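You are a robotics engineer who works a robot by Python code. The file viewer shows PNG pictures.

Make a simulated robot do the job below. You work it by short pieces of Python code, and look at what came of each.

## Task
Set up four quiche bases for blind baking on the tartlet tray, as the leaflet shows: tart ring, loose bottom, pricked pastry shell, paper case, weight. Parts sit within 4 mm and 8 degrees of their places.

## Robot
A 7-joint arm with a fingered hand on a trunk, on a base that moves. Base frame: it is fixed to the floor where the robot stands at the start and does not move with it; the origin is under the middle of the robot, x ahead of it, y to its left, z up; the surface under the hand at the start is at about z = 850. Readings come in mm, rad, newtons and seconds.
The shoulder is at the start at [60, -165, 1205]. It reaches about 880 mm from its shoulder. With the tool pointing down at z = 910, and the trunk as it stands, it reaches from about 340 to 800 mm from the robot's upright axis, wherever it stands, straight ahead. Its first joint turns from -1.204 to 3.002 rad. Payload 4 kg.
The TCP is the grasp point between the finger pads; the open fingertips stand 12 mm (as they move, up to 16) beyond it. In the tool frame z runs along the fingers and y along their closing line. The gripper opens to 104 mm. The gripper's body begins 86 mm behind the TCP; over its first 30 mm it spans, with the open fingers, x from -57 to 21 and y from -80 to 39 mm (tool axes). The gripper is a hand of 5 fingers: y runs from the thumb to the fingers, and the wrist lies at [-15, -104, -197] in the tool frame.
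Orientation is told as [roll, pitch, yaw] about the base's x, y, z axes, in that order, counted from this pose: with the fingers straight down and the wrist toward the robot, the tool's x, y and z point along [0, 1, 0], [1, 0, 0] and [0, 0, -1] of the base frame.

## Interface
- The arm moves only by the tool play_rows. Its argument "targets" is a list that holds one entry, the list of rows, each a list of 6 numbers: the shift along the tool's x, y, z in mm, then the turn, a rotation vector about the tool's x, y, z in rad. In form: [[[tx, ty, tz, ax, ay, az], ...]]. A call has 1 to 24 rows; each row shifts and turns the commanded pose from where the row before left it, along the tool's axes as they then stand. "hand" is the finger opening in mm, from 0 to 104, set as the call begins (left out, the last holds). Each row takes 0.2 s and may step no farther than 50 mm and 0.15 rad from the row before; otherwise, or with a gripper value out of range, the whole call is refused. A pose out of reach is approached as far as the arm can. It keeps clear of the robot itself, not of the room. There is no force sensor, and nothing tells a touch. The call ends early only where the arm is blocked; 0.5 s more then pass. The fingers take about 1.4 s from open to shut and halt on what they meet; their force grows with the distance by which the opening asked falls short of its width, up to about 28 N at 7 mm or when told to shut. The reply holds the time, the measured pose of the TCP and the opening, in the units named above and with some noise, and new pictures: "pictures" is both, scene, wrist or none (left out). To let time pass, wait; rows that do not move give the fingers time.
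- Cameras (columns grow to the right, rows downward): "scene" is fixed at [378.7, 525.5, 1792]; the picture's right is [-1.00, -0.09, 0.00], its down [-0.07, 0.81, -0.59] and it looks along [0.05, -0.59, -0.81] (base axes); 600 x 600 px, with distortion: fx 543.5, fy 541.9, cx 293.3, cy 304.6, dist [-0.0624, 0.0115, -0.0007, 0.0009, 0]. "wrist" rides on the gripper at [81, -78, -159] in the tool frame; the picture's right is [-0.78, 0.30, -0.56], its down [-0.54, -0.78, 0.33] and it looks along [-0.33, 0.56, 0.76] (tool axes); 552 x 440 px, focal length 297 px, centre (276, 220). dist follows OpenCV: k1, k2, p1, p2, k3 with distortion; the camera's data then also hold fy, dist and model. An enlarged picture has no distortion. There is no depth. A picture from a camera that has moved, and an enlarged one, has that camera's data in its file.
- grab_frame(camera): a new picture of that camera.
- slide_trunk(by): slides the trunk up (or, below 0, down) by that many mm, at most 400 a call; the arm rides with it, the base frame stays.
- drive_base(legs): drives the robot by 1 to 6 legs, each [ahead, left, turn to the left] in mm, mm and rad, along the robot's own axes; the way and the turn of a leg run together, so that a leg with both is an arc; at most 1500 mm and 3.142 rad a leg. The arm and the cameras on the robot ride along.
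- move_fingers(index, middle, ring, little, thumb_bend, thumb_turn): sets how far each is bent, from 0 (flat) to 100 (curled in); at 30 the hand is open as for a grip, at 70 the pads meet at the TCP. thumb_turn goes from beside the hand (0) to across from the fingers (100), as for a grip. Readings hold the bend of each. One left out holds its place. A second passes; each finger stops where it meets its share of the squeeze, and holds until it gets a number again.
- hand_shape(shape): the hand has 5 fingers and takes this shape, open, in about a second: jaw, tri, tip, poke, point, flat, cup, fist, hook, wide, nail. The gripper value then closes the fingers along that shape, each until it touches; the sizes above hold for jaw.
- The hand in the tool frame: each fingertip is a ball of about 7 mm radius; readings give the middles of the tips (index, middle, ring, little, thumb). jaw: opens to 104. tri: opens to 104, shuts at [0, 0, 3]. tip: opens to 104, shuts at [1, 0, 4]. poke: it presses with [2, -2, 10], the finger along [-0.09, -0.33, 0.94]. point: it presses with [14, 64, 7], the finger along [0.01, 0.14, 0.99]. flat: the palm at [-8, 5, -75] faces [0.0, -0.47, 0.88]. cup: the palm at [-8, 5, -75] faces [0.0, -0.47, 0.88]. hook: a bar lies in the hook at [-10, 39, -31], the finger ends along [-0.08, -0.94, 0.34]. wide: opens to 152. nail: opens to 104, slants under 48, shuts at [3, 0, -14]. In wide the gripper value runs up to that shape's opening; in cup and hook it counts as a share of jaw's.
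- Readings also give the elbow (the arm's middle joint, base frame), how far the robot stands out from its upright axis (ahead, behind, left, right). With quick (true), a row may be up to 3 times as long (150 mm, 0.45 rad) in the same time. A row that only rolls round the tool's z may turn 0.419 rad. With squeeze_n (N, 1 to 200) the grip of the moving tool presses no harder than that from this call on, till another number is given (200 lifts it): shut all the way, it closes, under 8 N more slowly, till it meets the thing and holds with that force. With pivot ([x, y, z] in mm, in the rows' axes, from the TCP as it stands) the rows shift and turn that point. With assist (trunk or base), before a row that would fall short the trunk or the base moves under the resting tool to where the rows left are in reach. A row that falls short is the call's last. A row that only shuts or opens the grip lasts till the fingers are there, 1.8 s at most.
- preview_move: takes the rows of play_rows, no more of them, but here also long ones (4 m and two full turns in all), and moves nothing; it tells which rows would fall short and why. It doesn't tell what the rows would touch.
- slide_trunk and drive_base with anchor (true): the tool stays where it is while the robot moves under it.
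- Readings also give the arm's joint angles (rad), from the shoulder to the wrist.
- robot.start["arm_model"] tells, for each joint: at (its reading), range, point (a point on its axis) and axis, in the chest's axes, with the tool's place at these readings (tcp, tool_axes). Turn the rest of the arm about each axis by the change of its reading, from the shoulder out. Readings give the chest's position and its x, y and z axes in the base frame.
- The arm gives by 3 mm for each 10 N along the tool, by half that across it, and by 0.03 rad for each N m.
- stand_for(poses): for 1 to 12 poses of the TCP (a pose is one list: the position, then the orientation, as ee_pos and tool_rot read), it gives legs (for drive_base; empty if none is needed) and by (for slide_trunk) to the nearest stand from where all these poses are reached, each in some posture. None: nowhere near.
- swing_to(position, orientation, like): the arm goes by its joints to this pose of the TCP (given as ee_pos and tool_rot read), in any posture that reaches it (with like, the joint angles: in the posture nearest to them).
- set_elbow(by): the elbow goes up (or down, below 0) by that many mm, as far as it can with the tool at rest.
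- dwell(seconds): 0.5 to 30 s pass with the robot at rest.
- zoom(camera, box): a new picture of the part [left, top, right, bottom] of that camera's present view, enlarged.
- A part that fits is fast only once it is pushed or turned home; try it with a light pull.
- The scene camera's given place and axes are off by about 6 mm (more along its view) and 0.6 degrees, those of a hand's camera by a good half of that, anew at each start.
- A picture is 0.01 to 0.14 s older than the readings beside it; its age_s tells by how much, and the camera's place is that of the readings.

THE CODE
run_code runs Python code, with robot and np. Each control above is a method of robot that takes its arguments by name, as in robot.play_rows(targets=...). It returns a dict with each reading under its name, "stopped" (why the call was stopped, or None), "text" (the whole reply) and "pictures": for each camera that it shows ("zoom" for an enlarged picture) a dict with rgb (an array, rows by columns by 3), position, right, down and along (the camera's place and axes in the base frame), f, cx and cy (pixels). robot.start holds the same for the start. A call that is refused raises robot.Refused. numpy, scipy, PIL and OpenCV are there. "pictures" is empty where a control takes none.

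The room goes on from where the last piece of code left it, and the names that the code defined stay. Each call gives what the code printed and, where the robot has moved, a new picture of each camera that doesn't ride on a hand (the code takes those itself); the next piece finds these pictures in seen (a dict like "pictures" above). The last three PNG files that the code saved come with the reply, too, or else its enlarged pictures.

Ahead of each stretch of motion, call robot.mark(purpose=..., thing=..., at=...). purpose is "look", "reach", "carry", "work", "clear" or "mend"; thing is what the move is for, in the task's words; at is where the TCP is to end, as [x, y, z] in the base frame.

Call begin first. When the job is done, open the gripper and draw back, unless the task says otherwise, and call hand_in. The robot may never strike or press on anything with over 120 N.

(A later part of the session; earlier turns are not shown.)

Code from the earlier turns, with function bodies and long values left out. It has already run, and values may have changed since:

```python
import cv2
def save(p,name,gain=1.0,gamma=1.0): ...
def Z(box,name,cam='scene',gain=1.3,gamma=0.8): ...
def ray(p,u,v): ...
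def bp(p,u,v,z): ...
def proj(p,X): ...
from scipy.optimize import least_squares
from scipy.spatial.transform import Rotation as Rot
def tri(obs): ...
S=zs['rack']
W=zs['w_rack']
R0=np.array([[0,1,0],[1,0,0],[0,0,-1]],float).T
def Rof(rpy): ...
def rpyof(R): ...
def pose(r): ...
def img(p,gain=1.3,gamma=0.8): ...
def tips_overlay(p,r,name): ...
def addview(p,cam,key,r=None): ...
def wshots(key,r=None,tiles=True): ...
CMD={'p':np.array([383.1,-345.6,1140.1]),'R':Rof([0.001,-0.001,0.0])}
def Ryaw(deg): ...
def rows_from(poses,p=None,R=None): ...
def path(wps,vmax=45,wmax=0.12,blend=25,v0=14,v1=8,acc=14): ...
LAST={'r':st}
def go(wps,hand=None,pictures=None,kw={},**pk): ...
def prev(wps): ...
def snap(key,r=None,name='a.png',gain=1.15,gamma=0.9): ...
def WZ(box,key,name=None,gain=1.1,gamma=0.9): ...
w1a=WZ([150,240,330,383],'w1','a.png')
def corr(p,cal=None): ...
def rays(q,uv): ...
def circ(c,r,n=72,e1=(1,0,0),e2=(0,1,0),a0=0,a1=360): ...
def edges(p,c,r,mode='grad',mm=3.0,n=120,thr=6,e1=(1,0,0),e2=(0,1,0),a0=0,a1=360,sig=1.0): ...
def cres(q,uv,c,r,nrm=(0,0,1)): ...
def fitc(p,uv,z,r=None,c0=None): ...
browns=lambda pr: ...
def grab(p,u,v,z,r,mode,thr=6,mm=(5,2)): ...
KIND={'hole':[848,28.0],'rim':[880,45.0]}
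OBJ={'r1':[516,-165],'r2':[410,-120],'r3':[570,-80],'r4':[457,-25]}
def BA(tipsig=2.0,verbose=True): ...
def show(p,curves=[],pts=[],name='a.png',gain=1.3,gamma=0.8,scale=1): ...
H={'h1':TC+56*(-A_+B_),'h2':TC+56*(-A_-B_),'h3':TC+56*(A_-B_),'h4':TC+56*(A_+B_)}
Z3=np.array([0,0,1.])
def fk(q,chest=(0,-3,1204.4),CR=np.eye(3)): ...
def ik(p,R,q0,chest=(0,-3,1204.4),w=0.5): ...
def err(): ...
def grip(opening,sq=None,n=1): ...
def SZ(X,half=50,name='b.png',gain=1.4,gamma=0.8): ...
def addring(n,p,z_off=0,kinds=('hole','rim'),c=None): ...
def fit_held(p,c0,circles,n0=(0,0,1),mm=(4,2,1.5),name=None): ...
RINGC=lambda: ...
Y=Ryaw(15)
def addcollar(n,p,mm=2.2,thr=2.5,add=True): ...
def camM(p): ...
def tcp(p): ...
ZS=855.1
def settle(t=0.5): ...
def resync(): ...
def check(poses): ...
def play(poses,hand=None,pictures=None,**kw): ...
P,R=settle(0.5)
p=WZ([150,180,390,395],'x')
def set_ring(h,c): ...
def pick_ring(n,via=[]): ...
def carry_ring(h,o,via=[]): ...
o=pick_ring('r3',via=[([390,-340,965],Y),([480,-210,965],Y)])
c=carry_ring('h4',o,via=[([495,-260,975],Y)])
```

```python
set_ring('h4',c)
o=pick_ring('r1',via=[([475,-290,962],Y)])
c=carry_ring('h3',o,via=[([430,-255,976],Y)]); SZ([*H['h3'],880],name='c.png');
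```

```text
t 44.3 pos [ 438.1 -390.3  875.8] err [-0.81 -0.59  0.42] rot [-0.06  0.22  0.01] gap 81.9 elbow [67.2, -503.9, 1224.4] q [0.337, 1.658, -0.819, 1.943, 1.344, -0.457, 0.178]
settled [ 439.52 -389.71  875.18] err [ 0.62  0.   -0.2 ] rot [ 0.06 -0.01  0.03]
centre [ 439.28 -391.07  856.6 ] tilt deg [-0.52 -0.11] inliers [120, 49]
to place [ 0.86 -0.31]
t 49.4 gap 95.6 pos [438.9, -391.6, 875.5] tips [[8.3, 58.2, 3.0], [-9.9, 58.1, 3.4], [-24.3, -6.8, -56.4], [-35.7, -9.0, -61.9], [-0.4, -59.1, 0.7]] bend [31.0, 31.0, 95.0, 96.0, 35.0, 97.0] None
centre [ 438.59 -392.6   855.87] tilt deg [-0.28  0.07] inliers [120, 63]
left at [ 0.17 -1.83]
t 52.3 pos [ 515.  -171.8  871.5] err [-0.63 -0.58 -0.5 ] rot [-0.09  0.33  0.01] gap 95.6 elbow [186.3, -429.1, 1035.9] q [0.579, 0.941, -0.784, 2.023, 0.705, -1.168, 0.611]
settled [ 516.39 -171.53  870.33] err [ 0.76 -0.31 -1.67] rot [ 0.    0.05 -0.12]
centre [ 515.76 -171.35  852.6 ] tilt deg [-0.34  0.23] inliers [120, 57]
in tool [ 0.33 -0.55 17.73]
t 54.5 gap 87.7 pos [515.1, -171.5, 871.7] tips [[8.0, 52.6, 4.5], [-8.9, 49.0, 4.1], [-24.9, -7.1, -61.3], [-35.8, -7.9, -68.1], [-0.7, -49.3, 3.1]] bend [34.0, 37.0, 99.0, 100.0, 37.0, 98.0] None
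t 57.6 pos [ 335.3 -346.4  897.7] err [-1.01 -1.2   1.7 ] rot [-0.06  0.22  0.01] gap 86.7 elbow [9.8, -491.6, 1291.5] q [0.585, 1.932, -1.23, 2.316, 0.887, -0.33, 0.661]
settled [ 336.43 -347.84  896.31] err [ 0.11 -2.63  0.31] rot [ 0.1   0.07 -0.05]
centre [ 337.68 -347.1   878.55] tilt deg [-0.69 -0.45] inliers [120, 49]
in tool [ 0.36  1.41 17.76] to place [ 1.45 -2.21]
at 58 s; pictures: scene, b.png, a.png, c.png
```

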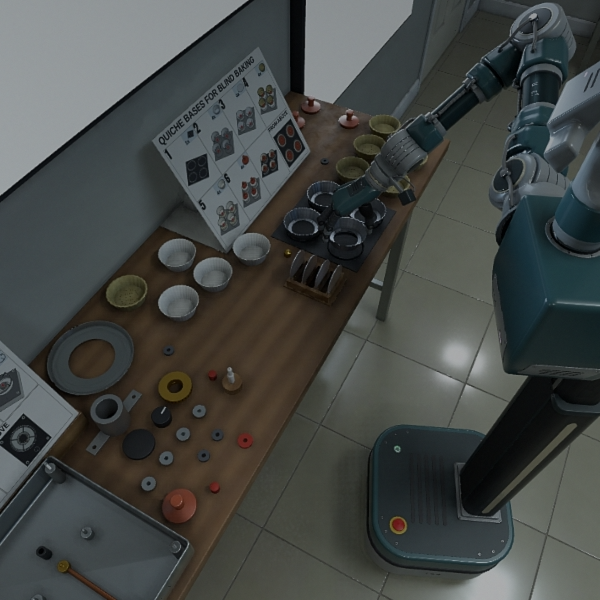

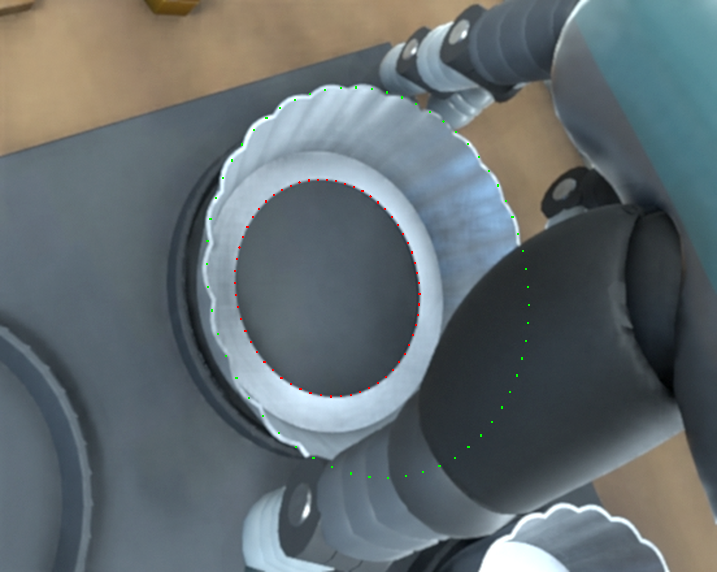

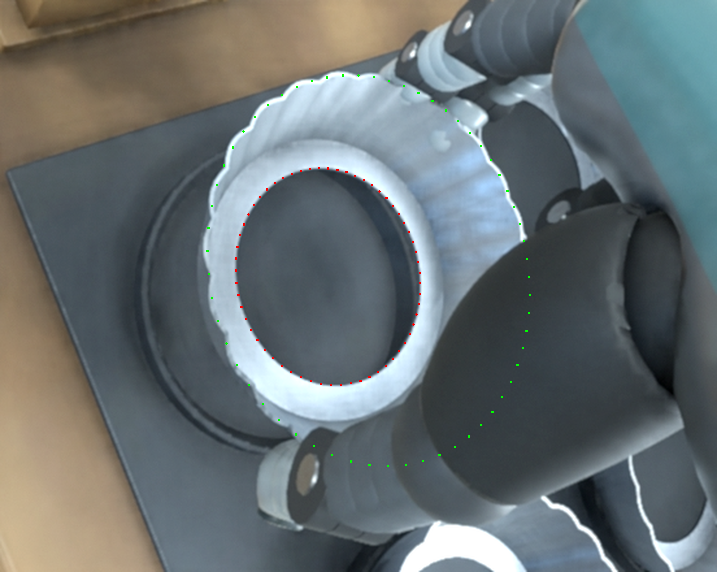

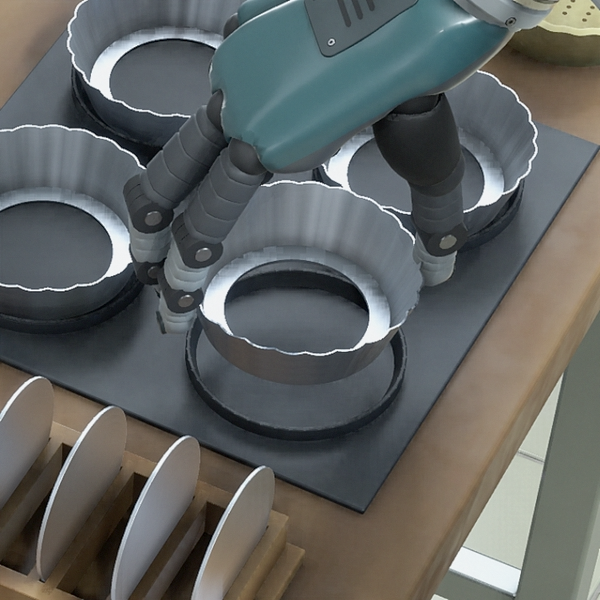

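```python
p=WZ([150,180,390,395],'x')
z,rr=KIND['collar']; e=edges(p,[*H['h3'],z],rr,'ridge',3,thr=2.5,n=200,a0=20,a1=200); x,res=fitc(p,e,z,r=rr,c0=H['h3']); print(x-H['h3'],(res<0.6).sum())
show(p,[circ([*x,z],rr)],e,'a.png')
c2=c.copy(); c2[:2]-=(x-H['h3']); print(c2[:2]-H['h3'])
assert np.abs(x-H['h3']).max()<3
set_ring('h3',c2)
```

```text
[-0.16 -1.82] 144
[ 1.61 -0.39]
t 58.9 pos [ 333.5 -345.   873.7] err [-1.2  -0.19  0.85] rot [-0.    0.24  0.01] gap 87.6 elbow [13.6, -495.4, 1273.6] q [0.644, 1.876, -1.342, 2.292, 0.742, -0.332, 0.75]
settled [ 333.29 -345.27  873.65] err [-1.41 -0.46  0.81] rot [0.19 0.1  0.02]
centre [ 334.22 -345.05  856.09] tilt deg [-0.23  0.03] inliers [120, 54]
to place [-2.01 -0.16]
t 60.8 gap 101.2 pos [333.5, -345.2, 873.8] tips [[9.3, 58.3, 2.7], [-8.7, 57.6, 3.9], [-25.3, -6.7, -55.1], [-35.4, -7.9, -62.2], [0.0, -59.8, 1.5]] bend [31.0, 31.0, 95.0, 97.0, 31.0, 97.0] None
centre [ 334.39 -345.56  855.83] tilt deg [-0.16 -0.01] inliers [120, 58]
left at [-1.84 -0.68]
at 61 s; pictures: scene, a.png, b.png
```

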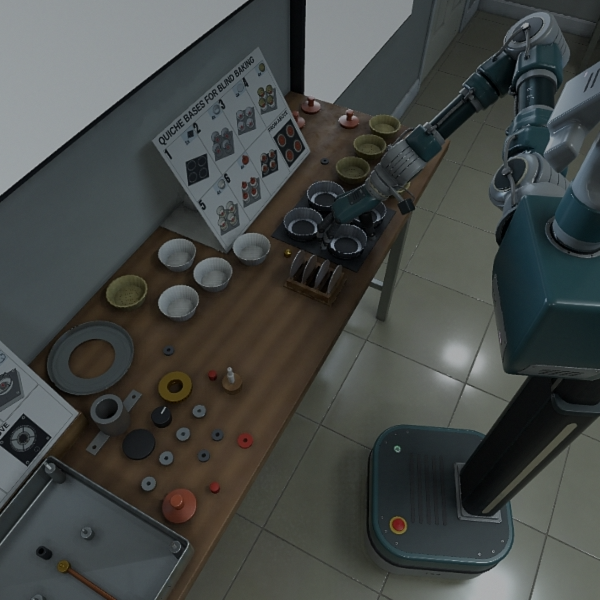

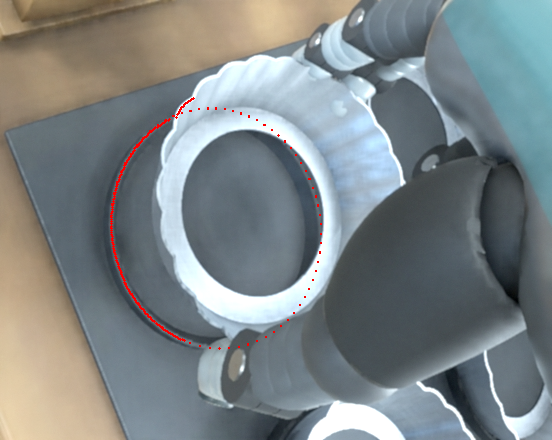

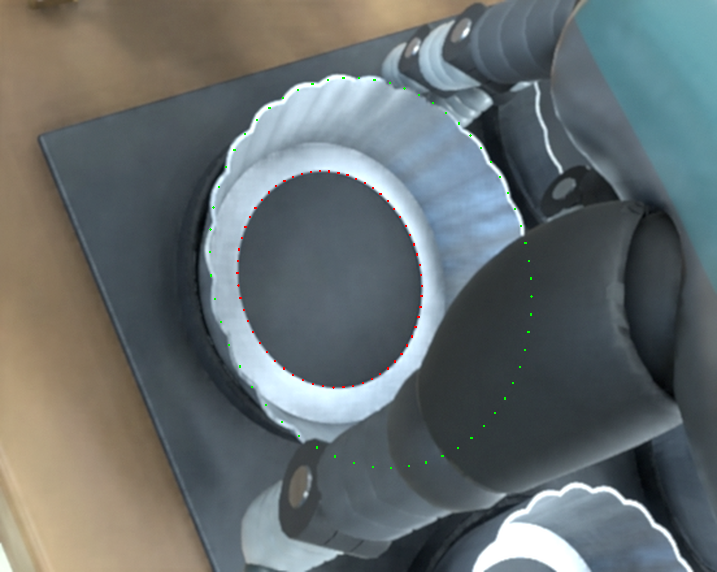

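```python
RY=np.radians(-24.25+1.15); Br=np.array([np.cos(RY),np.sin(RY),0]); Ar=np.array([-np.sin(RY),np.cos(RY),0])
qS=corr(S); qW=corr(W)
slots=[bp(qS,u,v,873.6) for u,v in [(137,322),(210,353),(284,384),(359,416)]]
DISC=[]
for s in slots: DISC.append(s-32.5*Ar+[0,0,16])
def fitdisc(c,views,r=35.5):
    c=np.array(c,float); lean=0;yaw=0
    for mm in (4,2,1.5):
        def ax(lean,yaw):
            Rm=Rot.from_euler('z',yaw).as_matrix(); a=Rm@Ar;b=Rm@Br
            return a,np.cos(lean)*Z3+np.sin(lean)*b,np.cos(lean)*b-np.sin(lean)*Z3
        a,u,n=ax(lean,yaw); T=[]
        for p in views: T.append(edges(p,c,r,'ridge' ,mm,thr=4,e1=a,e2=u,a0=-15,a1=195,n=80,sig=1.5))
        def f(x):
            a,u,n=ax(x[4],x[5]); out=[]
            for p,e in zip(views,T):
                q=corr(p); C=proj(q,circ(x[:3],x[3],400,a,u,-40,220)); s=q['f']/((x[:3]-q['position'])@q['along'])
                d=np.linalg.norm(e[:,None]-C[None],axis=2); out.append(d.min(1)/s)
            return np.concatenate(out+[[x[4]*3,x[5]*10]])
        o=least_squares(f,np.r_[c,r,lean,yaw],loss='cauchy',f_scale=0.4); c,r,lean,yaw=o.x[:3],*o.x[3:]
    a,u,n=ax(lean,yaw); print(c,'a',c@Ar,'b',c@Br,'r',r,'lean',np.degrees(lean),'yaw',np.degrees(yaw),[len(t) for t in T])
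    return c,r,a,u
DD=[fitdisc(c,[S,W]) for c in DISC]
cv=[circ(c,r,50,a,u) for c,r,a,u in DD]
show(S,cv,name='a.png',scale=1.6); show(W,cv,name='b.png',gain=1,scale=1.8)
show(w1a,[circ([*OBJ['r4'],852.1],rr,40) for rr in (35,36,37)],name='c.png',gain=1,scale=1.8)
```

```text
[ 438.09 -249.5   889.6 ] a -57.62214183764362 b 500.8515739010851 r 35.40638535279229 lean 1.0355037053761045 yaw -1.4893103511684882 [44, 50]
[ 410.84 -237.86  889.29] a -57.600182023741205 b 471.2172602572145 r 35.76759924478713 lean 0.4422293819850111 yaw -1.0662485854685144 [52, 54]
[ 383.56 -226.34  889.71] a -57.70701610156014 b 441.60793486738527 r 35.38297074692826 lean -0.16569643431966777 yaw -0.4873594880199262 [53, 53]
[ 356.31 -214.57  889.62] a -57.57075285792246 b 411.92187664469884 r 35.05155386628673 lean -0.415865433144926 yaw -0.09802937523137784 [54, 41]
at 61 s; pictures: a.png, b.png, c.png
```

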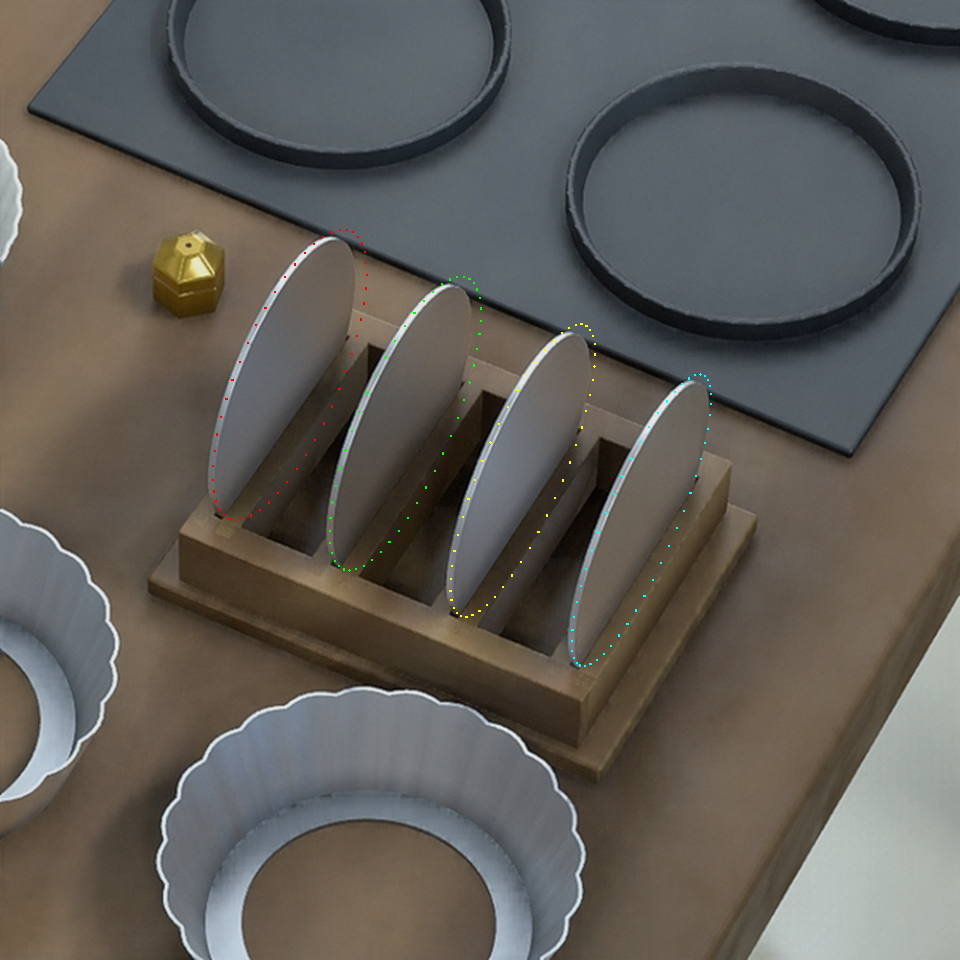

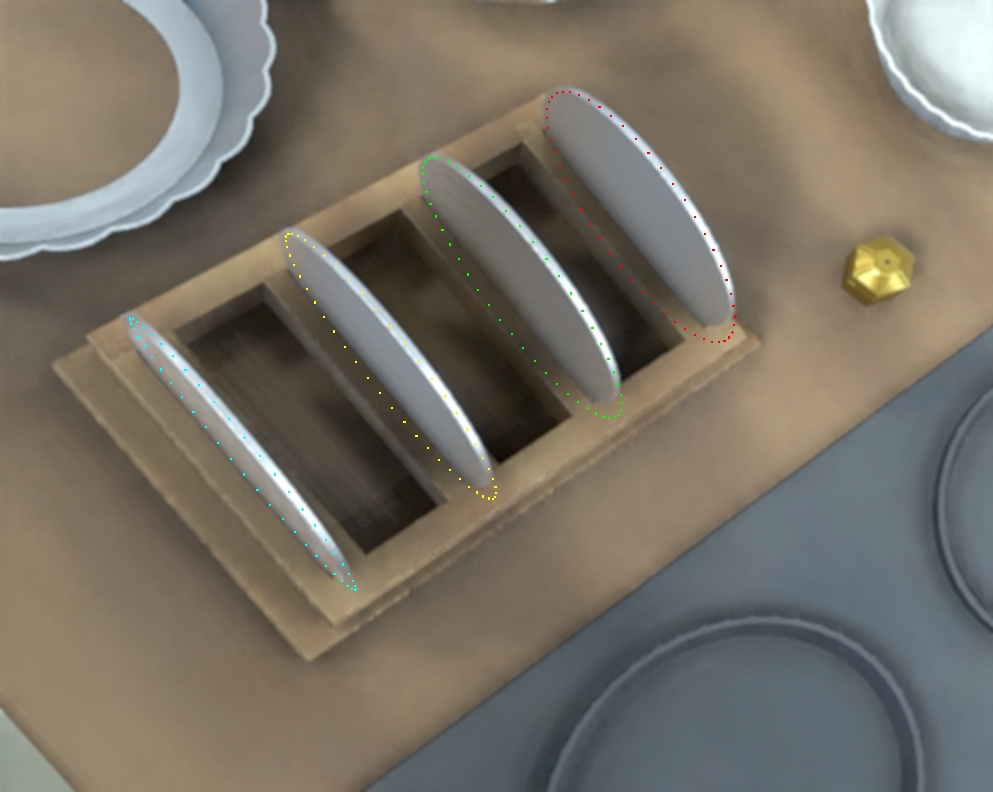

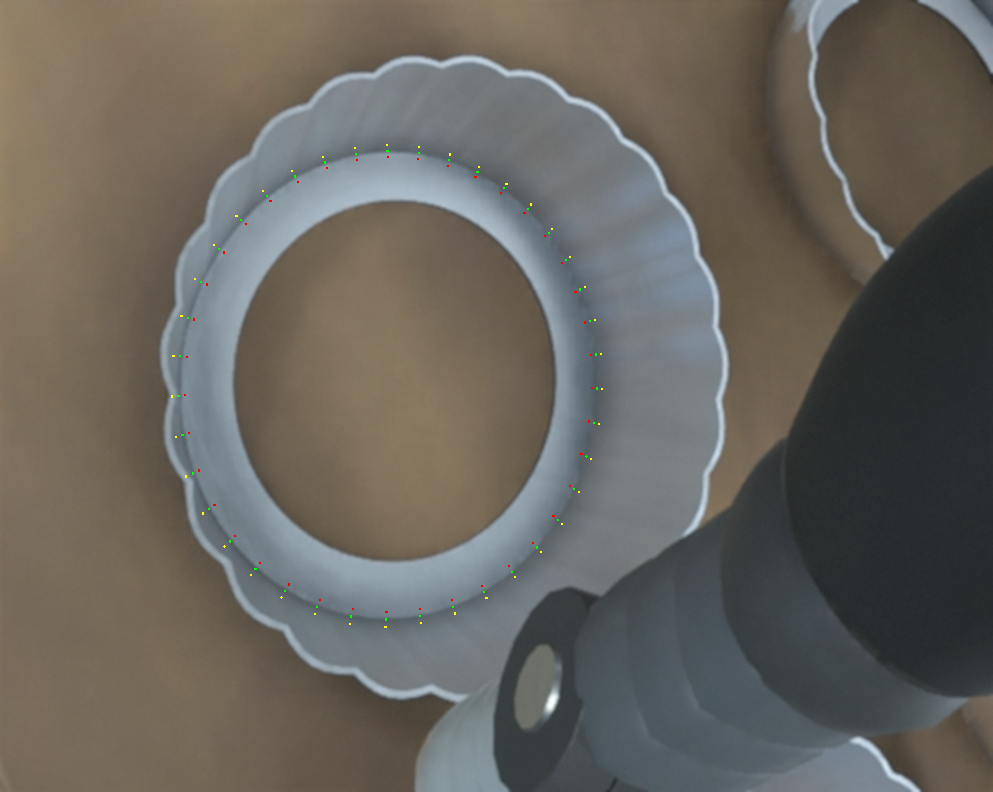

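```python
DD=[fitdisc(c+2.5*Ar+[0,0,0.5],[S,W],r=33.5) for c,_,_,_ in DD]
cv=[circ(c,r,50,a,u) for c,r,a,u in DD]
show(S,cv,name='a.png',scale=1.6); show(W,cv,name='b.png',gain=1,scale=1.8)
pw=WZ([0,0,552,440],'x'); show(pw,cv,name='c.png',gain=1,scale=2)
```

```text
[ 439.74 -247.19  890.65] a -54.84041333383833 b 501.465536303787 r 34.0644980090431 lean 0.30203949876621006 yaw 0.5531469711957421 [50, 55]
[ 412.19 -235.57  890.4 ] a -54.959266611873225 b 471.5649747889492 r 34.245298937635695 lean 0.19296796765880514 yaw 0.45888142190169184 [58, 60]
[ 384.58 -224.03  890.83] a -55.179397674209376 b 441.63781838999097 r 33.94676407725786 lean -0.03732905323187496 yaw 0.4910919258563809 [58, 56]
[ 357.07 -212.09  890.91] a -54.992118495063146 b 411.65387668870403 r 34.11824516645932 lean -0.025493880502368133 yaw 0.5790960211933616 [60, 50]
at 61 s; pictures: a.png, b.png, c.png
```

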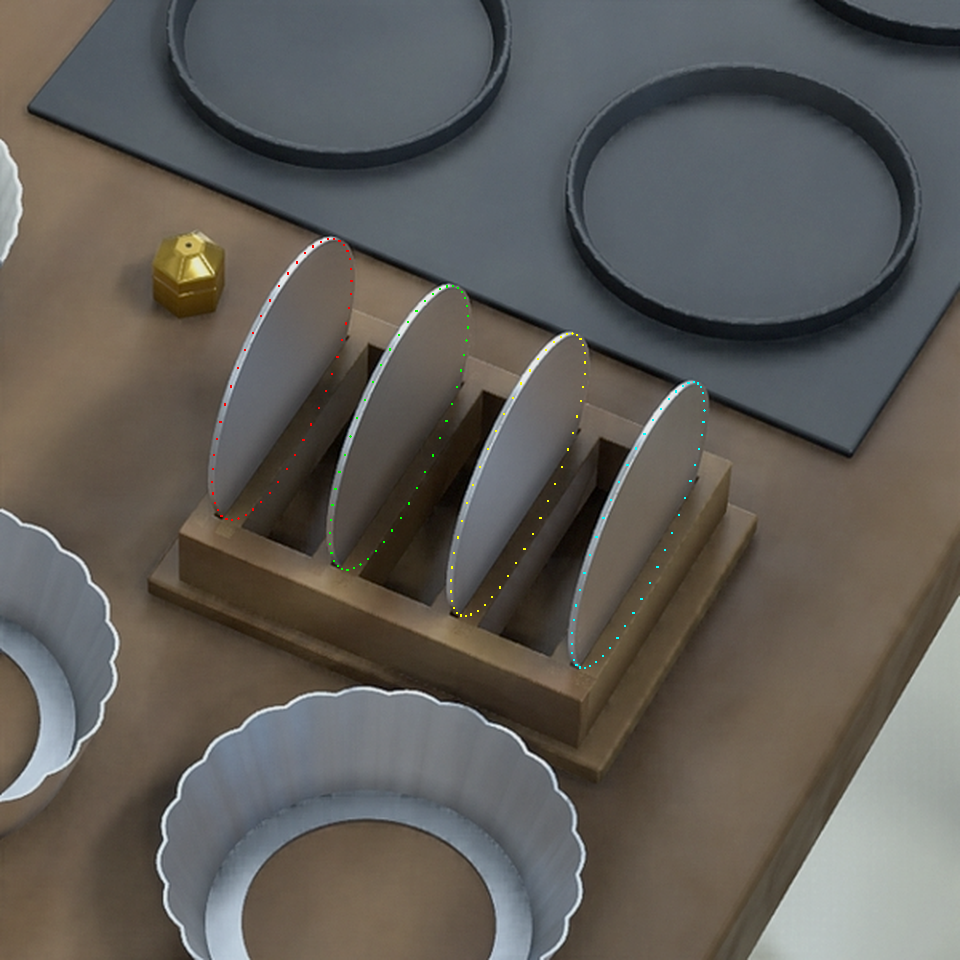

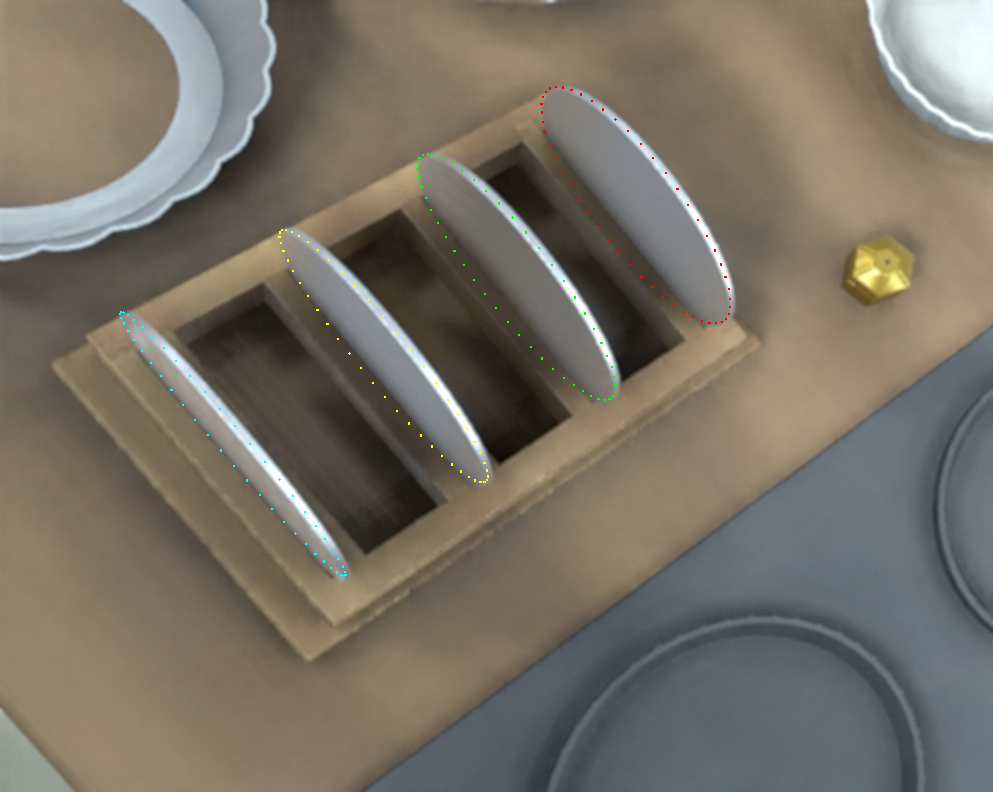

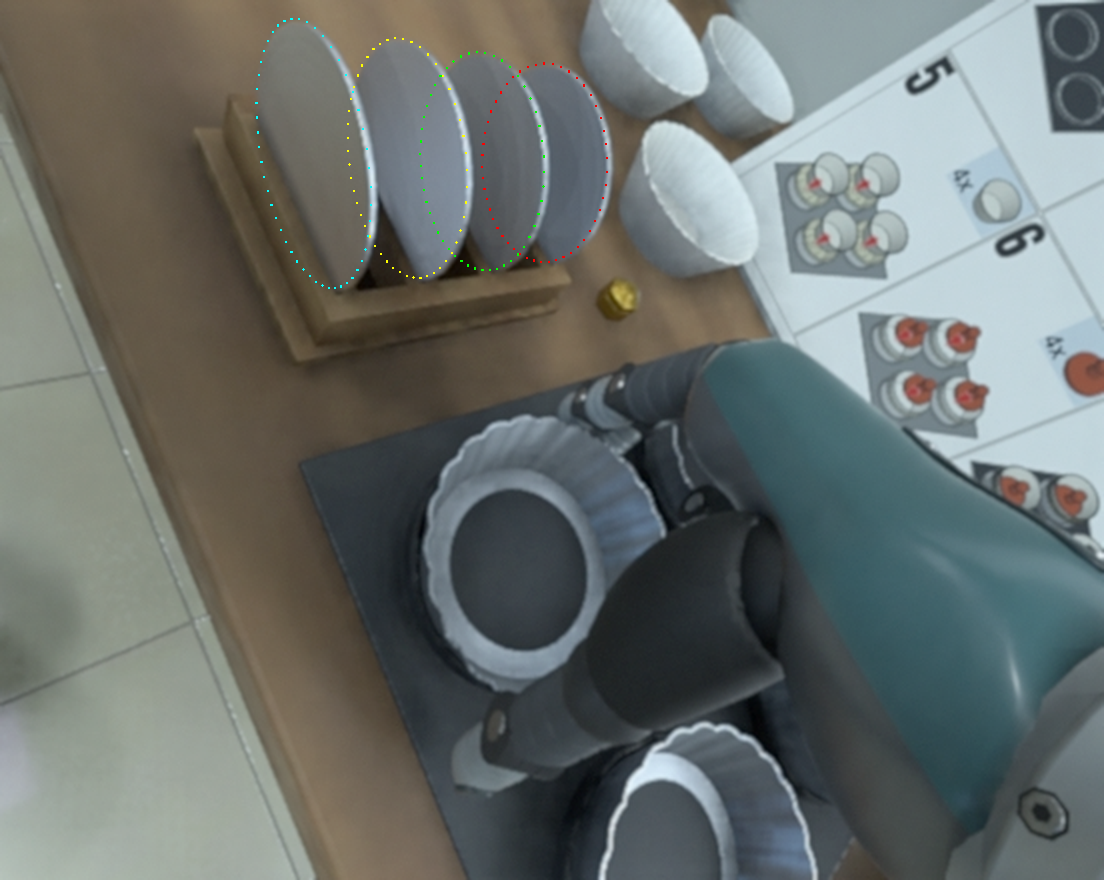

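```python
DY=-22.6
DC=[d[0].copy() for d in DD]
def Rt(yaw,tilt):  # tilt>0: fingers point ahead, thumb underneath
    return Rot.from_euler('z',np.radians(yaw)).as_matrix()@Rot.from_euler('y',np.radians(-tilt)).as_matrix()@R0
print(Rt(0,45))
qn=np.array(LAST['r']['joint angles'])
for up in (120,200):
    ch=(0,-3,1204.4+up); print('up',up)
    for p,R in [([*DC[0][:2],918],Rt(DY,0)),([*DC[3][:2],918],Rt(DY,0)),([*DC[3][:2],990],Rt(DY,0)),([*H['h3'],960],Rt(DY,45)),([*H['h3'],900],Rt(DY,45)),([*H['h2'],900],Rt(DY,45)),([*H['h1'],900],Rt(DY,45)),([*H['h4'],900],Rt(DY,45)),([*H['h3'],900],Rt(DY,-45)),([*H['h1'],900],Rt(DY,-45))]:
        q,e,pts=ik(np.array(p,float),R,[0.3,1.1,-0.8,2.2,0.6,-0.9,0.6],ch); print(np.round(p),q,round(e,1),'elbow',pts[3].round(),'wrist',pts[5].round(),round(np.linalg.norm(pts[5]-pts[1])))
```

```text
[[ 0.    0.71  0.71]
 [ 1.    0.    0.  ]
 [ 0.    0.71 -0.71]]
up 120
[ 440. -247.  918.] [ 0.15  0.99 -0.63  2.14  0.24 -1.34  1.28] 0.0 elbow [ 105. -441. 1133.] wrist [ 338. -221. 1115.] 353
[ 357. -212.  918.] [-0.06  1.   -0.64  2.36  0.06 -1.45  1.41] 0.0 elbow [  64. -443. 1130.] wrist [ 255. -186. 1115.] 288
[ 357. -212.  990.] [-0.04  0.96 -0.43  2.51  0.22 -1.65  1.27] 2.2 elbow [  69. -437. 1123.] wrist [ 258. -186. 1187.] 243
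[ 336. -345.  960.] [-0.2   1.39 -1.09  2.22 -1.06 -1.53  2.27] 0.0 elbow [  53. -495. 1246.] wrist [ 134. -277. 1026.] 329
[ 336. -345.  900.] [-0.21  1.23 -1.09  2.02 -1.13 -1.47  2.31] 0.0 elbow [  42. -479. 1197.] wrist [ 134. -277.  966.] 384
[ 291. -447.  900.] [-0.23  1.43 -1.23  1.89 -1.15 -1.5   2.68] 0.0 elbow [  51. -498. 1261.] wrist [  88. -379.  966.] 420
[ 393. -493.  900.] [-0.1   1.4  -1.07  1.71 -1.07 -1.18  2.68] 0.0 elbow [  62. -496. 1251.] wrist [ 190. -425.  966.] 463
[ 438. -391.  900.] [-0.09  1.19 -0.9   1.84 -1.   -1.17  2.29] 0.0 elbow [  59. -475. 1186.] wrist [ 236. -323.  966.] 431
[ 336. -345.  900.] [ 0.3   1.27 -0.72  1.76  1.3  -1.34  0.77] 0.0 elbow [ 107. -485. 1223.] wrist [ 391. -384. 1113.] 451
[ 393. -493.  900.] [ 0.46  1.13 -0.59  1.15  1.27 -1.47  0.24] 0.0 elbow [ 144. -466. 1193.] wrist [ 447. -532. 1113.] 575
up 200
[ 440. -247.  918.] [ 0.06  0.86 -0.65  1.94  0.09 -1.17  1.27] 0.0 elbow [  90. -415. 1177.] wrist [ 338. -221. 1115.] 406
[ 357. -212.  918.] [-0.15  0.87 -0.66  2.15 -0.1  -1.27  1.4 ] 0.0 elbow [  41. -417. 1178.] wrist [ 255. -186. 1115.] 350
[ 357. -212.  990.] [-0.07  0.98 -0.64  2.34  0.04 -1.43  1.41] 0.0 elbow [  62. -441. 1207.] wrist [ 255. -186. 1187.] 294
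[ 336. -345.  960.] [-0.19  1.18 -1.1   1.95 -1.15 -1.46  2.33] 0.0 elbow [  40. -472. 1262.] wrist [ 134. -277. 1026.] 403
[ 336. -345.  900.] [-0.12  1.05 -1.19  1.73 -1.19 -1.43  2.42] 0.0 elbow [  44. -450. 1220.] wrist [ 134. -277.  966.] 460
[ 291. -447.  900.] [-0.18  1.21 -1.25  1.59 -1.21 -1.44  2.74] 0.0 elbow [  40. -475. 1268.] wrist [  88. -379.  966.] 490
[ 393. -493.  900.] [ 0.    1.18 -1.17  1.42 -1.18 -1.16  2.76] 0.0 elbow [  67. -471. 1258.] wrist [ 190. -425.  966.] 528
[ 438. -391.  900.] [ 0.03  1.02 -1.08  1.55 -1.11 -1.17  2.43] 0.0 elbow [  76. -446. 1215.] wrist [ 236. -323.  966.] 499
[ 336. -345.  900.] [ 0.25  1.11 -0.75  1.58  1.18 -1.25  0.7 ] 0.0 elbow [ 113. -463. 1253.] wrist [ 391. -384. 1113.] 494
[ 393. -493.  900.] [ 0.46  0.97 -0.61  0.92  1.18 -1.35  0.13] 0.0 elbow [ 165. -437. 1232.] wrist [ 447. -532. 1113.] 609
at 61 s; pictures: none, as the robot has not moved
```

```python
robot.mark(purpose='clear',thing='tart ring',at=[334,-345,1054])
r=robot.slide_trunk(by=180); LAST['r']=r; print(r['text'])
CMD['p']=CMD['p']+[0,0,180]; resync()
robot.mark(purpose='reach',thing='loose bottom',at=[*DC[0][:2],917])
YD=Rt(DY,0)
r=go([([*DC[0][:2],985],YD),([*DC[0][:2],950],YD)],hand=16,kw={'squeeze_n':15},blend=30)
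P,R=settle(1.0); print(r['fingertips'],r['bend'])
ps=SZ([*DC[0][:2],960],half=45,name='b.png'); pw=WZ([150,150,420,365],'x','a.png')
```

```text
time_s: 63.6
ee_pos: [333.3, -344.9, 1054.1]
tool_rot: [0.0, 0.004, 0.262]
finger_gap: 102.8
shape: tri
bend: [31.0, 31.0, 95.0, 96.0, 31.0, 97.0]
fingertips: [[9.3, 58.3, 2.7], [-8.7, 57.6, 3.9], [-25.3, -6.7, -55.1], [-35.4, -7.9, -62.2], [0.0, -59.8, 1.5]]
joint angles: [0.654, 1.871, -1.353, 2.29, 0.735, -0.337, 0.752]
elbow: [16.6, -495.1, 1453.9]
trunk travel left (down, up): [-880.0, 30.0]
robot x, y, heading: [1.6, -0.8, -0.0]
stands out: [411.0, 240.0, 240.0, 568.0]
chest position: [0.7, -5.9, 1386.1]
chest axes: [[1.0, 0.0, -0.0006], [0.0, 1.0, 0.004], [0.0006, -0.004, 1.0]]
cmd est [ 333.27 -344.74 1053.76] had [ 334.7  -344.81 1052.85]
t 65.8 pos [ 438.5 -247.   950. ] err [-1.24  0.19  0.  ] rot [0.2  0.48 0.14] gap 17.6 elbow [174.2, -467.7, 1268.3] q [0.75, 1.138, -1.436, 2.087, 0.265, -1.215, 1.677]
settled [ 438.79 -247.72  951.03] err [-0.95 -0.54  1.03] rot [ 0.19  0.2  -0.03]
[[8.0, 11.4, 3.1], [-8.9, 12.2, 3.1], [-25.1, -6.9, -55.8], [-35.4, -7.9, -62.2], [0.8, -13.1, 2.6]] [67.0, 67.0, 95.0, 97.0, 62.0, 100.0]
at 66 s; pictures: scene, b.png, a.png
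```

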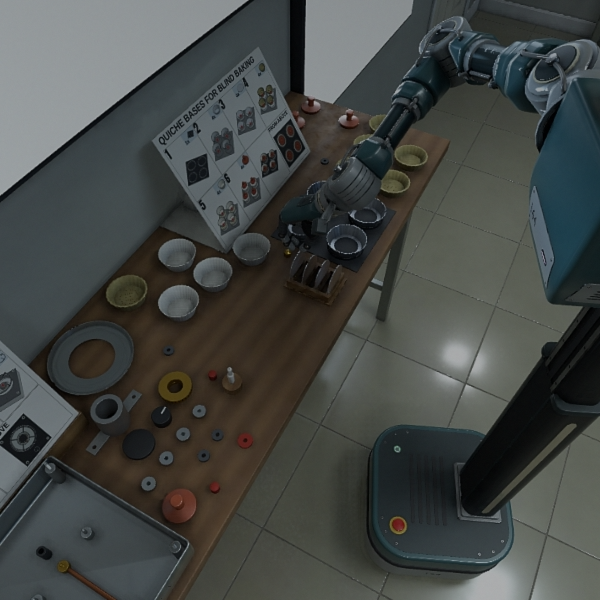

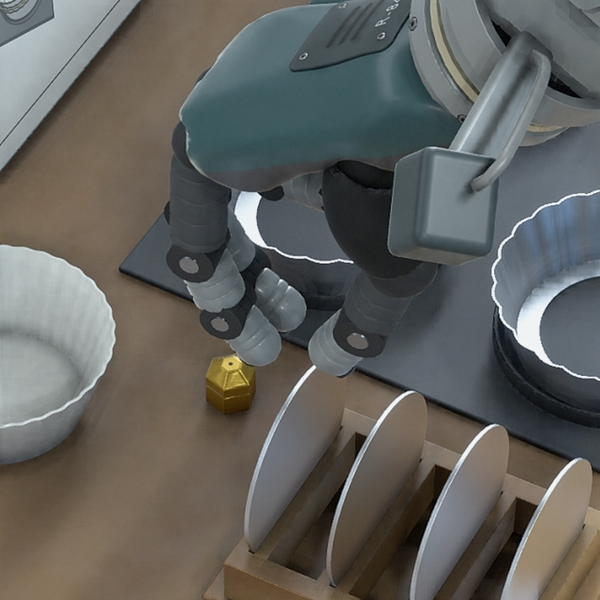

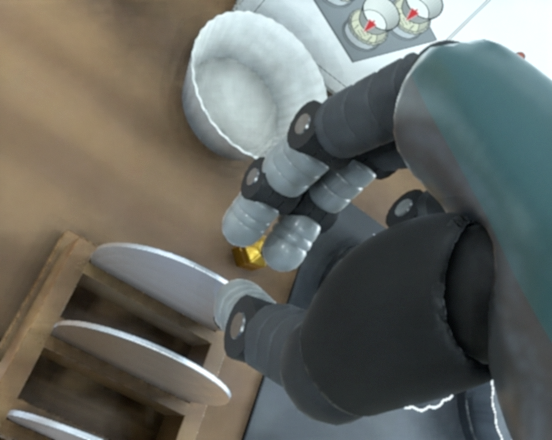

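```python
for n,a,b in [('PIP',(190,264),(303,126)),('DIP',(219,325),(253,178)),('thumb IP',(358,341),(238,324))]:
    X,e=tri([(corr(ps),*a),(corr(pw),*b)]); print(n,R.T@(X-P),e)
def onplane(p,u,v,X0,n):
    o,d=ray(corr(p),u,v); return o+d*((X0-o)@n)/(d@n)
for n,(u,v) in dict(tipL=(309,350),tipB=(330,376),nail=(348,374),ipR=(385,345),ipb=(378,356),prox=(405,298),base=(437,272),idxtip=(265,366),idxR=(281,345)).items():
    print(n,R.T@(onplane(ps,u,v,P+R@[0 if not n.startswith('idx') else 8,0,0],R[:,0])-P))
ps2=SZ([*DC[0][:2],945],half=25,name='b.png',gain=1.6); pw2=WZ([230,230,330,340],'x','a.png')
```

```text
PIP [ 17.88  29.32 -32.94] [0.4, 0.4]
DIP [15.27 21.21 -7.39] [0.6, 0.6]
thumb IP [  6.55 -23.57 -13.53] [0.4, 0.4]
tipL [ 0.   -2.87  7.25]
tipB [  0.   -10.45  15.51]
nail [  0.   -16.79  11.28]
ipR [  0.   -29.34  -8.57]
ipb [  0.   -27.06  -2.37]
prox [  0.   -35.51 -32.73]
base [  0.   -45.73 -49.09]
idxtip [ 8.    8.61 12.87]
idxR [8.   2.89 0.18]
at 66 s; pictures: b.png, a.png
```

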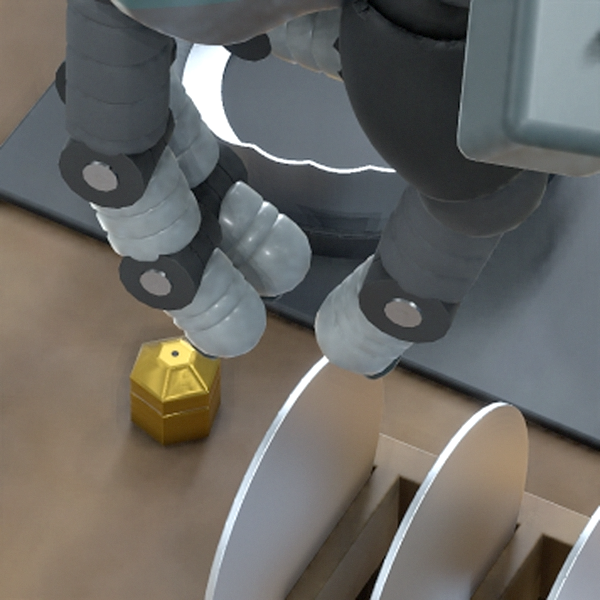

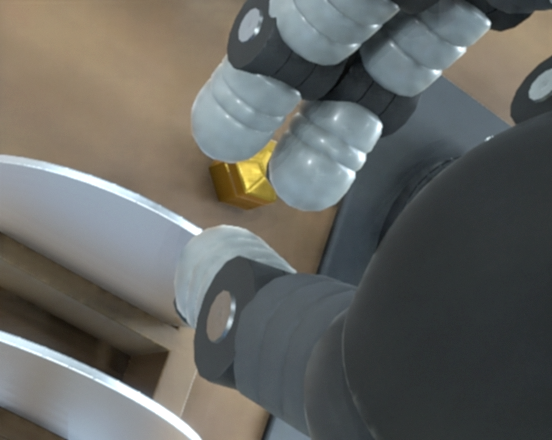

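```python
Bd=np.array([np.cos(np.radians(DY)),np.sin(np.radians(DY)),0])
tg=np.r_[DC[0][:2],919.5]+1.5*Bd-np.array([-1,-0.2,0.5])
go([(tg+[0,0,15],YD),(tg,YD)],vmax=12,v0=8,v1=4,acc=4,blend=5)
P,R=settle(0.3)
SZ([*DC[0][:2],915],half=25,name='b.png',gain=1.6); WZ([200,200,380,344],'x','a.png');
```

```text
t 66.9 pos [ 439.  -248.5  918.7] err [-3.13 -0.94 -0.3 ] rot [0.18 0.42 0.14] gap 16.1 elbow [177.0, -458.3, 1260.4] q [0.731, 1.098, -1.484, 2.009, 0.209, -1.164, 1.719]
settled [ 440.78 -246.78  919.12] err [-1.34  0.78  0.12] rot [0.17 0.26 0.11]
at 67 s; pictures: scene, b.png, a.png
```

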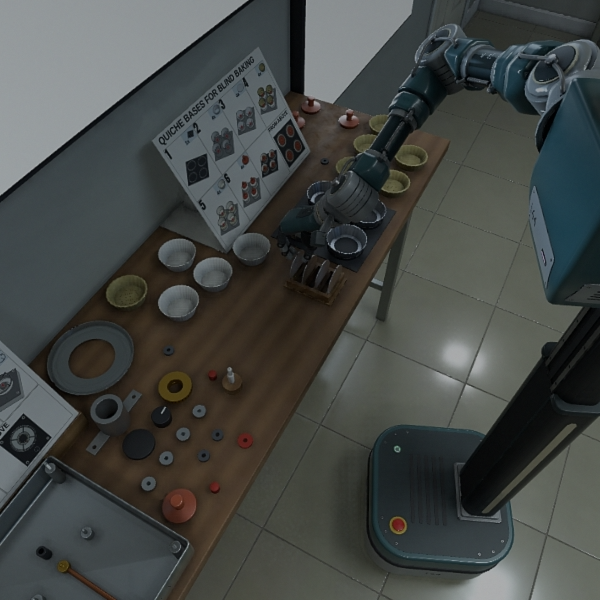

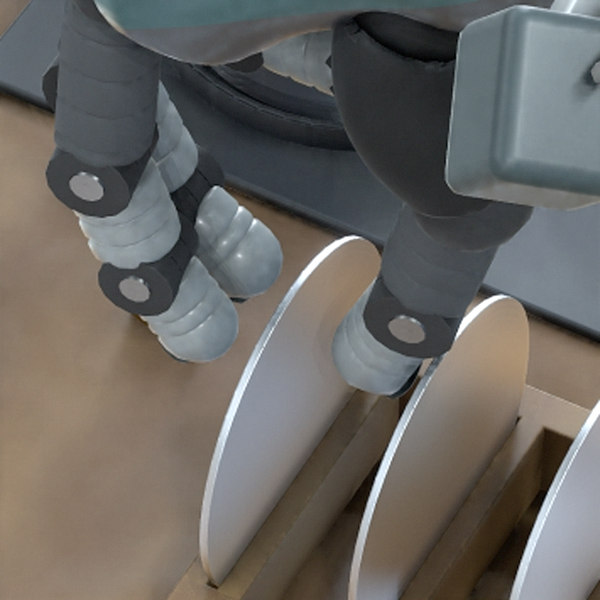

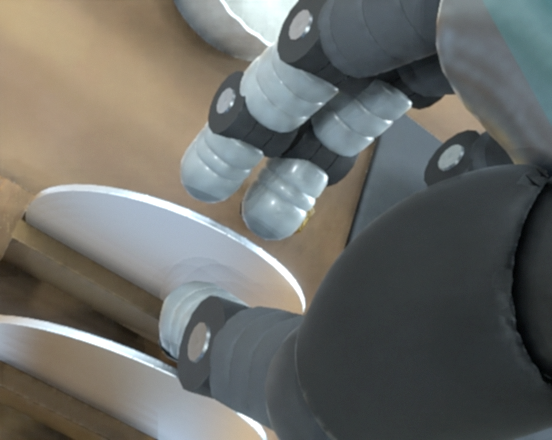

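```python
r=grip(0,sq=15)
robot.mark(purpose='carry',thing='loose bottom',at=[*H['h1'],900])
a=CMD['p'].copy()
go([(a+[0,0,30],YD),(a+[0,0,75],YD)],vmax=25,v0=6,v1=10,acc=6,blend=5)
P,R=settle(0.3); print(LAST['r']['fingertips'])
ps=SZ([*DC[0][:2],975],half=35,name='b.png',gain=1.6); pw=WZ([150,200,400,400],'x','a.png');
```

```text
t 68.4 gap 0.0 pos [439.2, -248.4, 918.9] tips [[8.4, 5.1, 4.2], [-8.1, 5.2, 3.7], [-25.0, -7.5, -59.8], [-36.2, -8.0, -66.3], [0.0, -6.1, 2.3]] bend [70.0, 71.0, 98.0, 99.0, 70.0, 100.0] None
t 70.0 pos [ 440.4 -247.2  994.1] err [-1.73  0.36  0.1 ] rot [0.18 0.42 0.14] gap 0.0 elbow [169.4, -471.0, 1286.7] q [0.817, 1.187, -1.401, 2.176, 0.361, -1.276, 1.625]
settled [ 441.62 -248.09  992.4 ] err [-0.5  -0.53 -1.6 ] rot [0.2  0.21 0.12]
[[8.4, 5.1, 4.2], [-7.8, 4.5, 3.8], [-24.7, -5.0, -64.8], [-37.0, -5.9, -69.3], [0.0, -6.1, 2.3]]
at 70 s; pictures: scene, b.png, a.png
```

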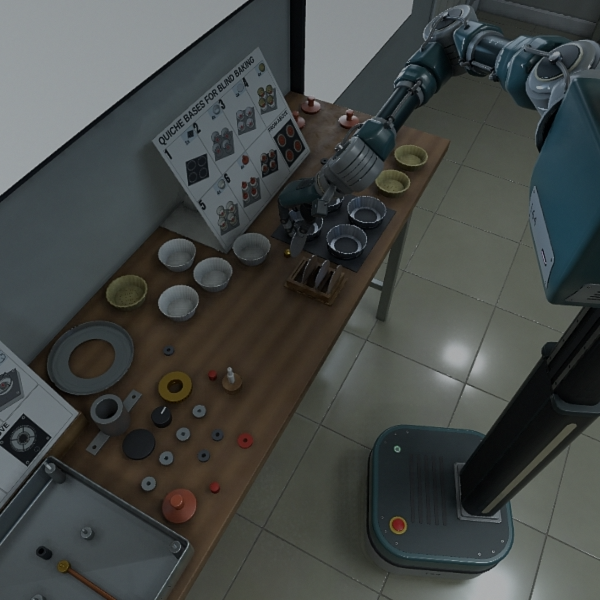

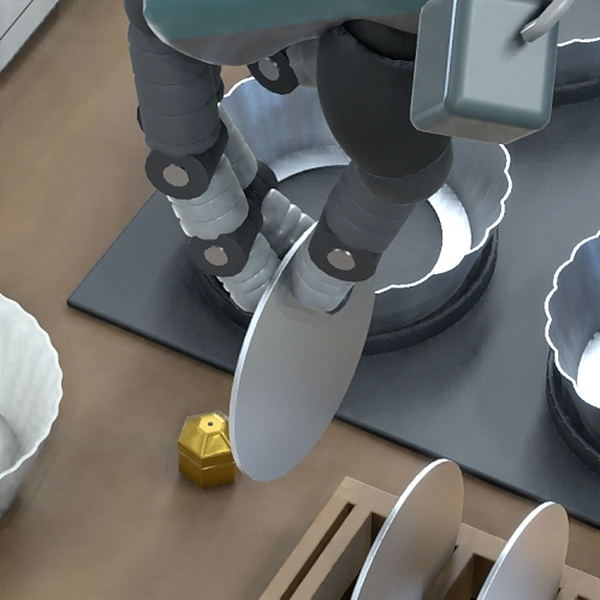

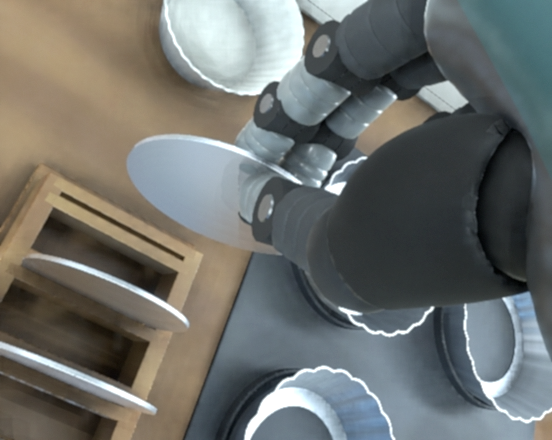

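```python
RD=34.3
def fit_disc(views,c0,n0,mm=(4,2.5,1.5),names=None,th=1.0,wn=8):
    c=np.array(c0,float); n=np.array(n0,float); c00=c.copy()
    def basis(n):
        e1=np.cross([0.3,0.2,1] if abs(n[2])<0.9 else [0,1,0],n); e1/=np.linalg.norm(e1); return e1,np.cross(n,e1)
    def sil(q,c,n):
        e1,e2=basis(n); pts=np.r_[circ(c+th*n,RD,90,e1,e2),circ(c-th*n,RD,90,e1,e2)]
        return cv2.convexHull(proj(q,pts).astype(np.float32))
    for m in mm:
        e1,e2=basis(n); E=[edges(p,c,RD+0.3,'grad',m,thr=10,e1=e1,e2=e2,n=100) for p in views]; Q=[corr(p) for p in views]
        def nn(x): v=n+x[3]*e1/35+x[4]*e2/35; return v/np.linalg.norm(v)
        def f(x):
            out=[]
            for q,e in zip(Q,E):
                hh=sil(q,x[:3],nn(x)); s=q['f']/((x[:3]-q['position'])@q['along'])
                out+= [cv2.pointPolygonTest(hh,(float(u),float(v)),True)/s for u,v in e]
            return np.r_[out,0.1*(x[:3]-c00),0.1*x[3:]]
        o=least_squares(f,np.r_[c,0,0],loss='cauchy',f_scale=0.4,diff_step=None,x_scale=1,jac=lambda x:np.array([(f(x+0.05*d)-f(x-0.05*d))/0.1 for d in np.eye(5)]).T,max_nfev=40)
        c,n=o.x[:3],nn(o.x)
    if names:
        e1,e2=basis(n)
        for p,nm in zip(views,names): show(p,[circ(c+th*n,RD,50,e1,e2),circ(c-th*n,RD,50,e1,e2)],name=nm,scale=1.3)
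    print('disc',c,n,'inl',(np.abs(o.fun)<0.5).sum(),'of',len(o.fun))
    return c,n
c,n=fit_disc([ps,pw],P+R@[0,0,28.3],R[:,1],names=['a.png','b.png'])
dc,dn=R.T@(c-P),R.T@n; print('in tool',dc,dn)
def disc_pose(h,yaw,dc,dn,theta=45,x0=33.0,hz=1.5,ctr=None):
    """tool pose that has the disc at theta from level, its low edge at x0 from the ring's middle, hz over the ledge"""
    tl=90-theta-np.degrees(np.arctan2(dn[2],dn[1]))*-1
    R=Rt(yaw,tl); n=R@dn; dwn=-Z3-(-Z3@n)*n; dwn/=np.linalg.norm(dwn)
    hd=np.r_[dwn[:2],0]; hd/=np.linalg.norm(hd)
    ctr=H[h] if ctr is None else ctr
    E=np.r_[ctr,ZS+hz+0.7]+x0*hd; c=E-RD*dwn
    print('disc incl',np.degrees(np.arccos(abs(n[2]))))
    return c-R@dc,R
for yaw in (-22.6,-45):
    tp,TR=disc_pose('h1',yaw,dc,dn); print(tp)
    prev([([420,-380,985],Rt((yaw+DY)/2,22)),(tp+[0,0,45],TR),(tp,TR)])
```

```text
disc [ 438.07 -246.98  964.87] [ 0.9  -0.42 -0.05] inl 139 of 157
in tool [-0.39 -3.58 27.55] [-0.05  1.    0.05]
disc incl 45.05991020140551
[ 383.95 -489.5   902.74]
every row is in reach
fingertips at the last pose, as now bent (base frame): [[391.0, -484.0, 905.0], [384.0, -499.0, 904.0], [325.0, -493.0, 944.0], [317.0, -502.0, 947.0], [380.0, -488.0, 898.0]]
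disc incl 45.05991020140551
[ 385.89 -486.48  902.74]
every row is in reach
fingertips at the last pose, as now bent (base frame): [[394.0, -485.0, 905.0], [382.0, -496.0, 904.0], [330.0, -468.0, 944.0], [319.0, -473.0, 947.0], [382.0, -485.0, 898.0]]
at 70 s; pictures: scene, a.png, b.png
```

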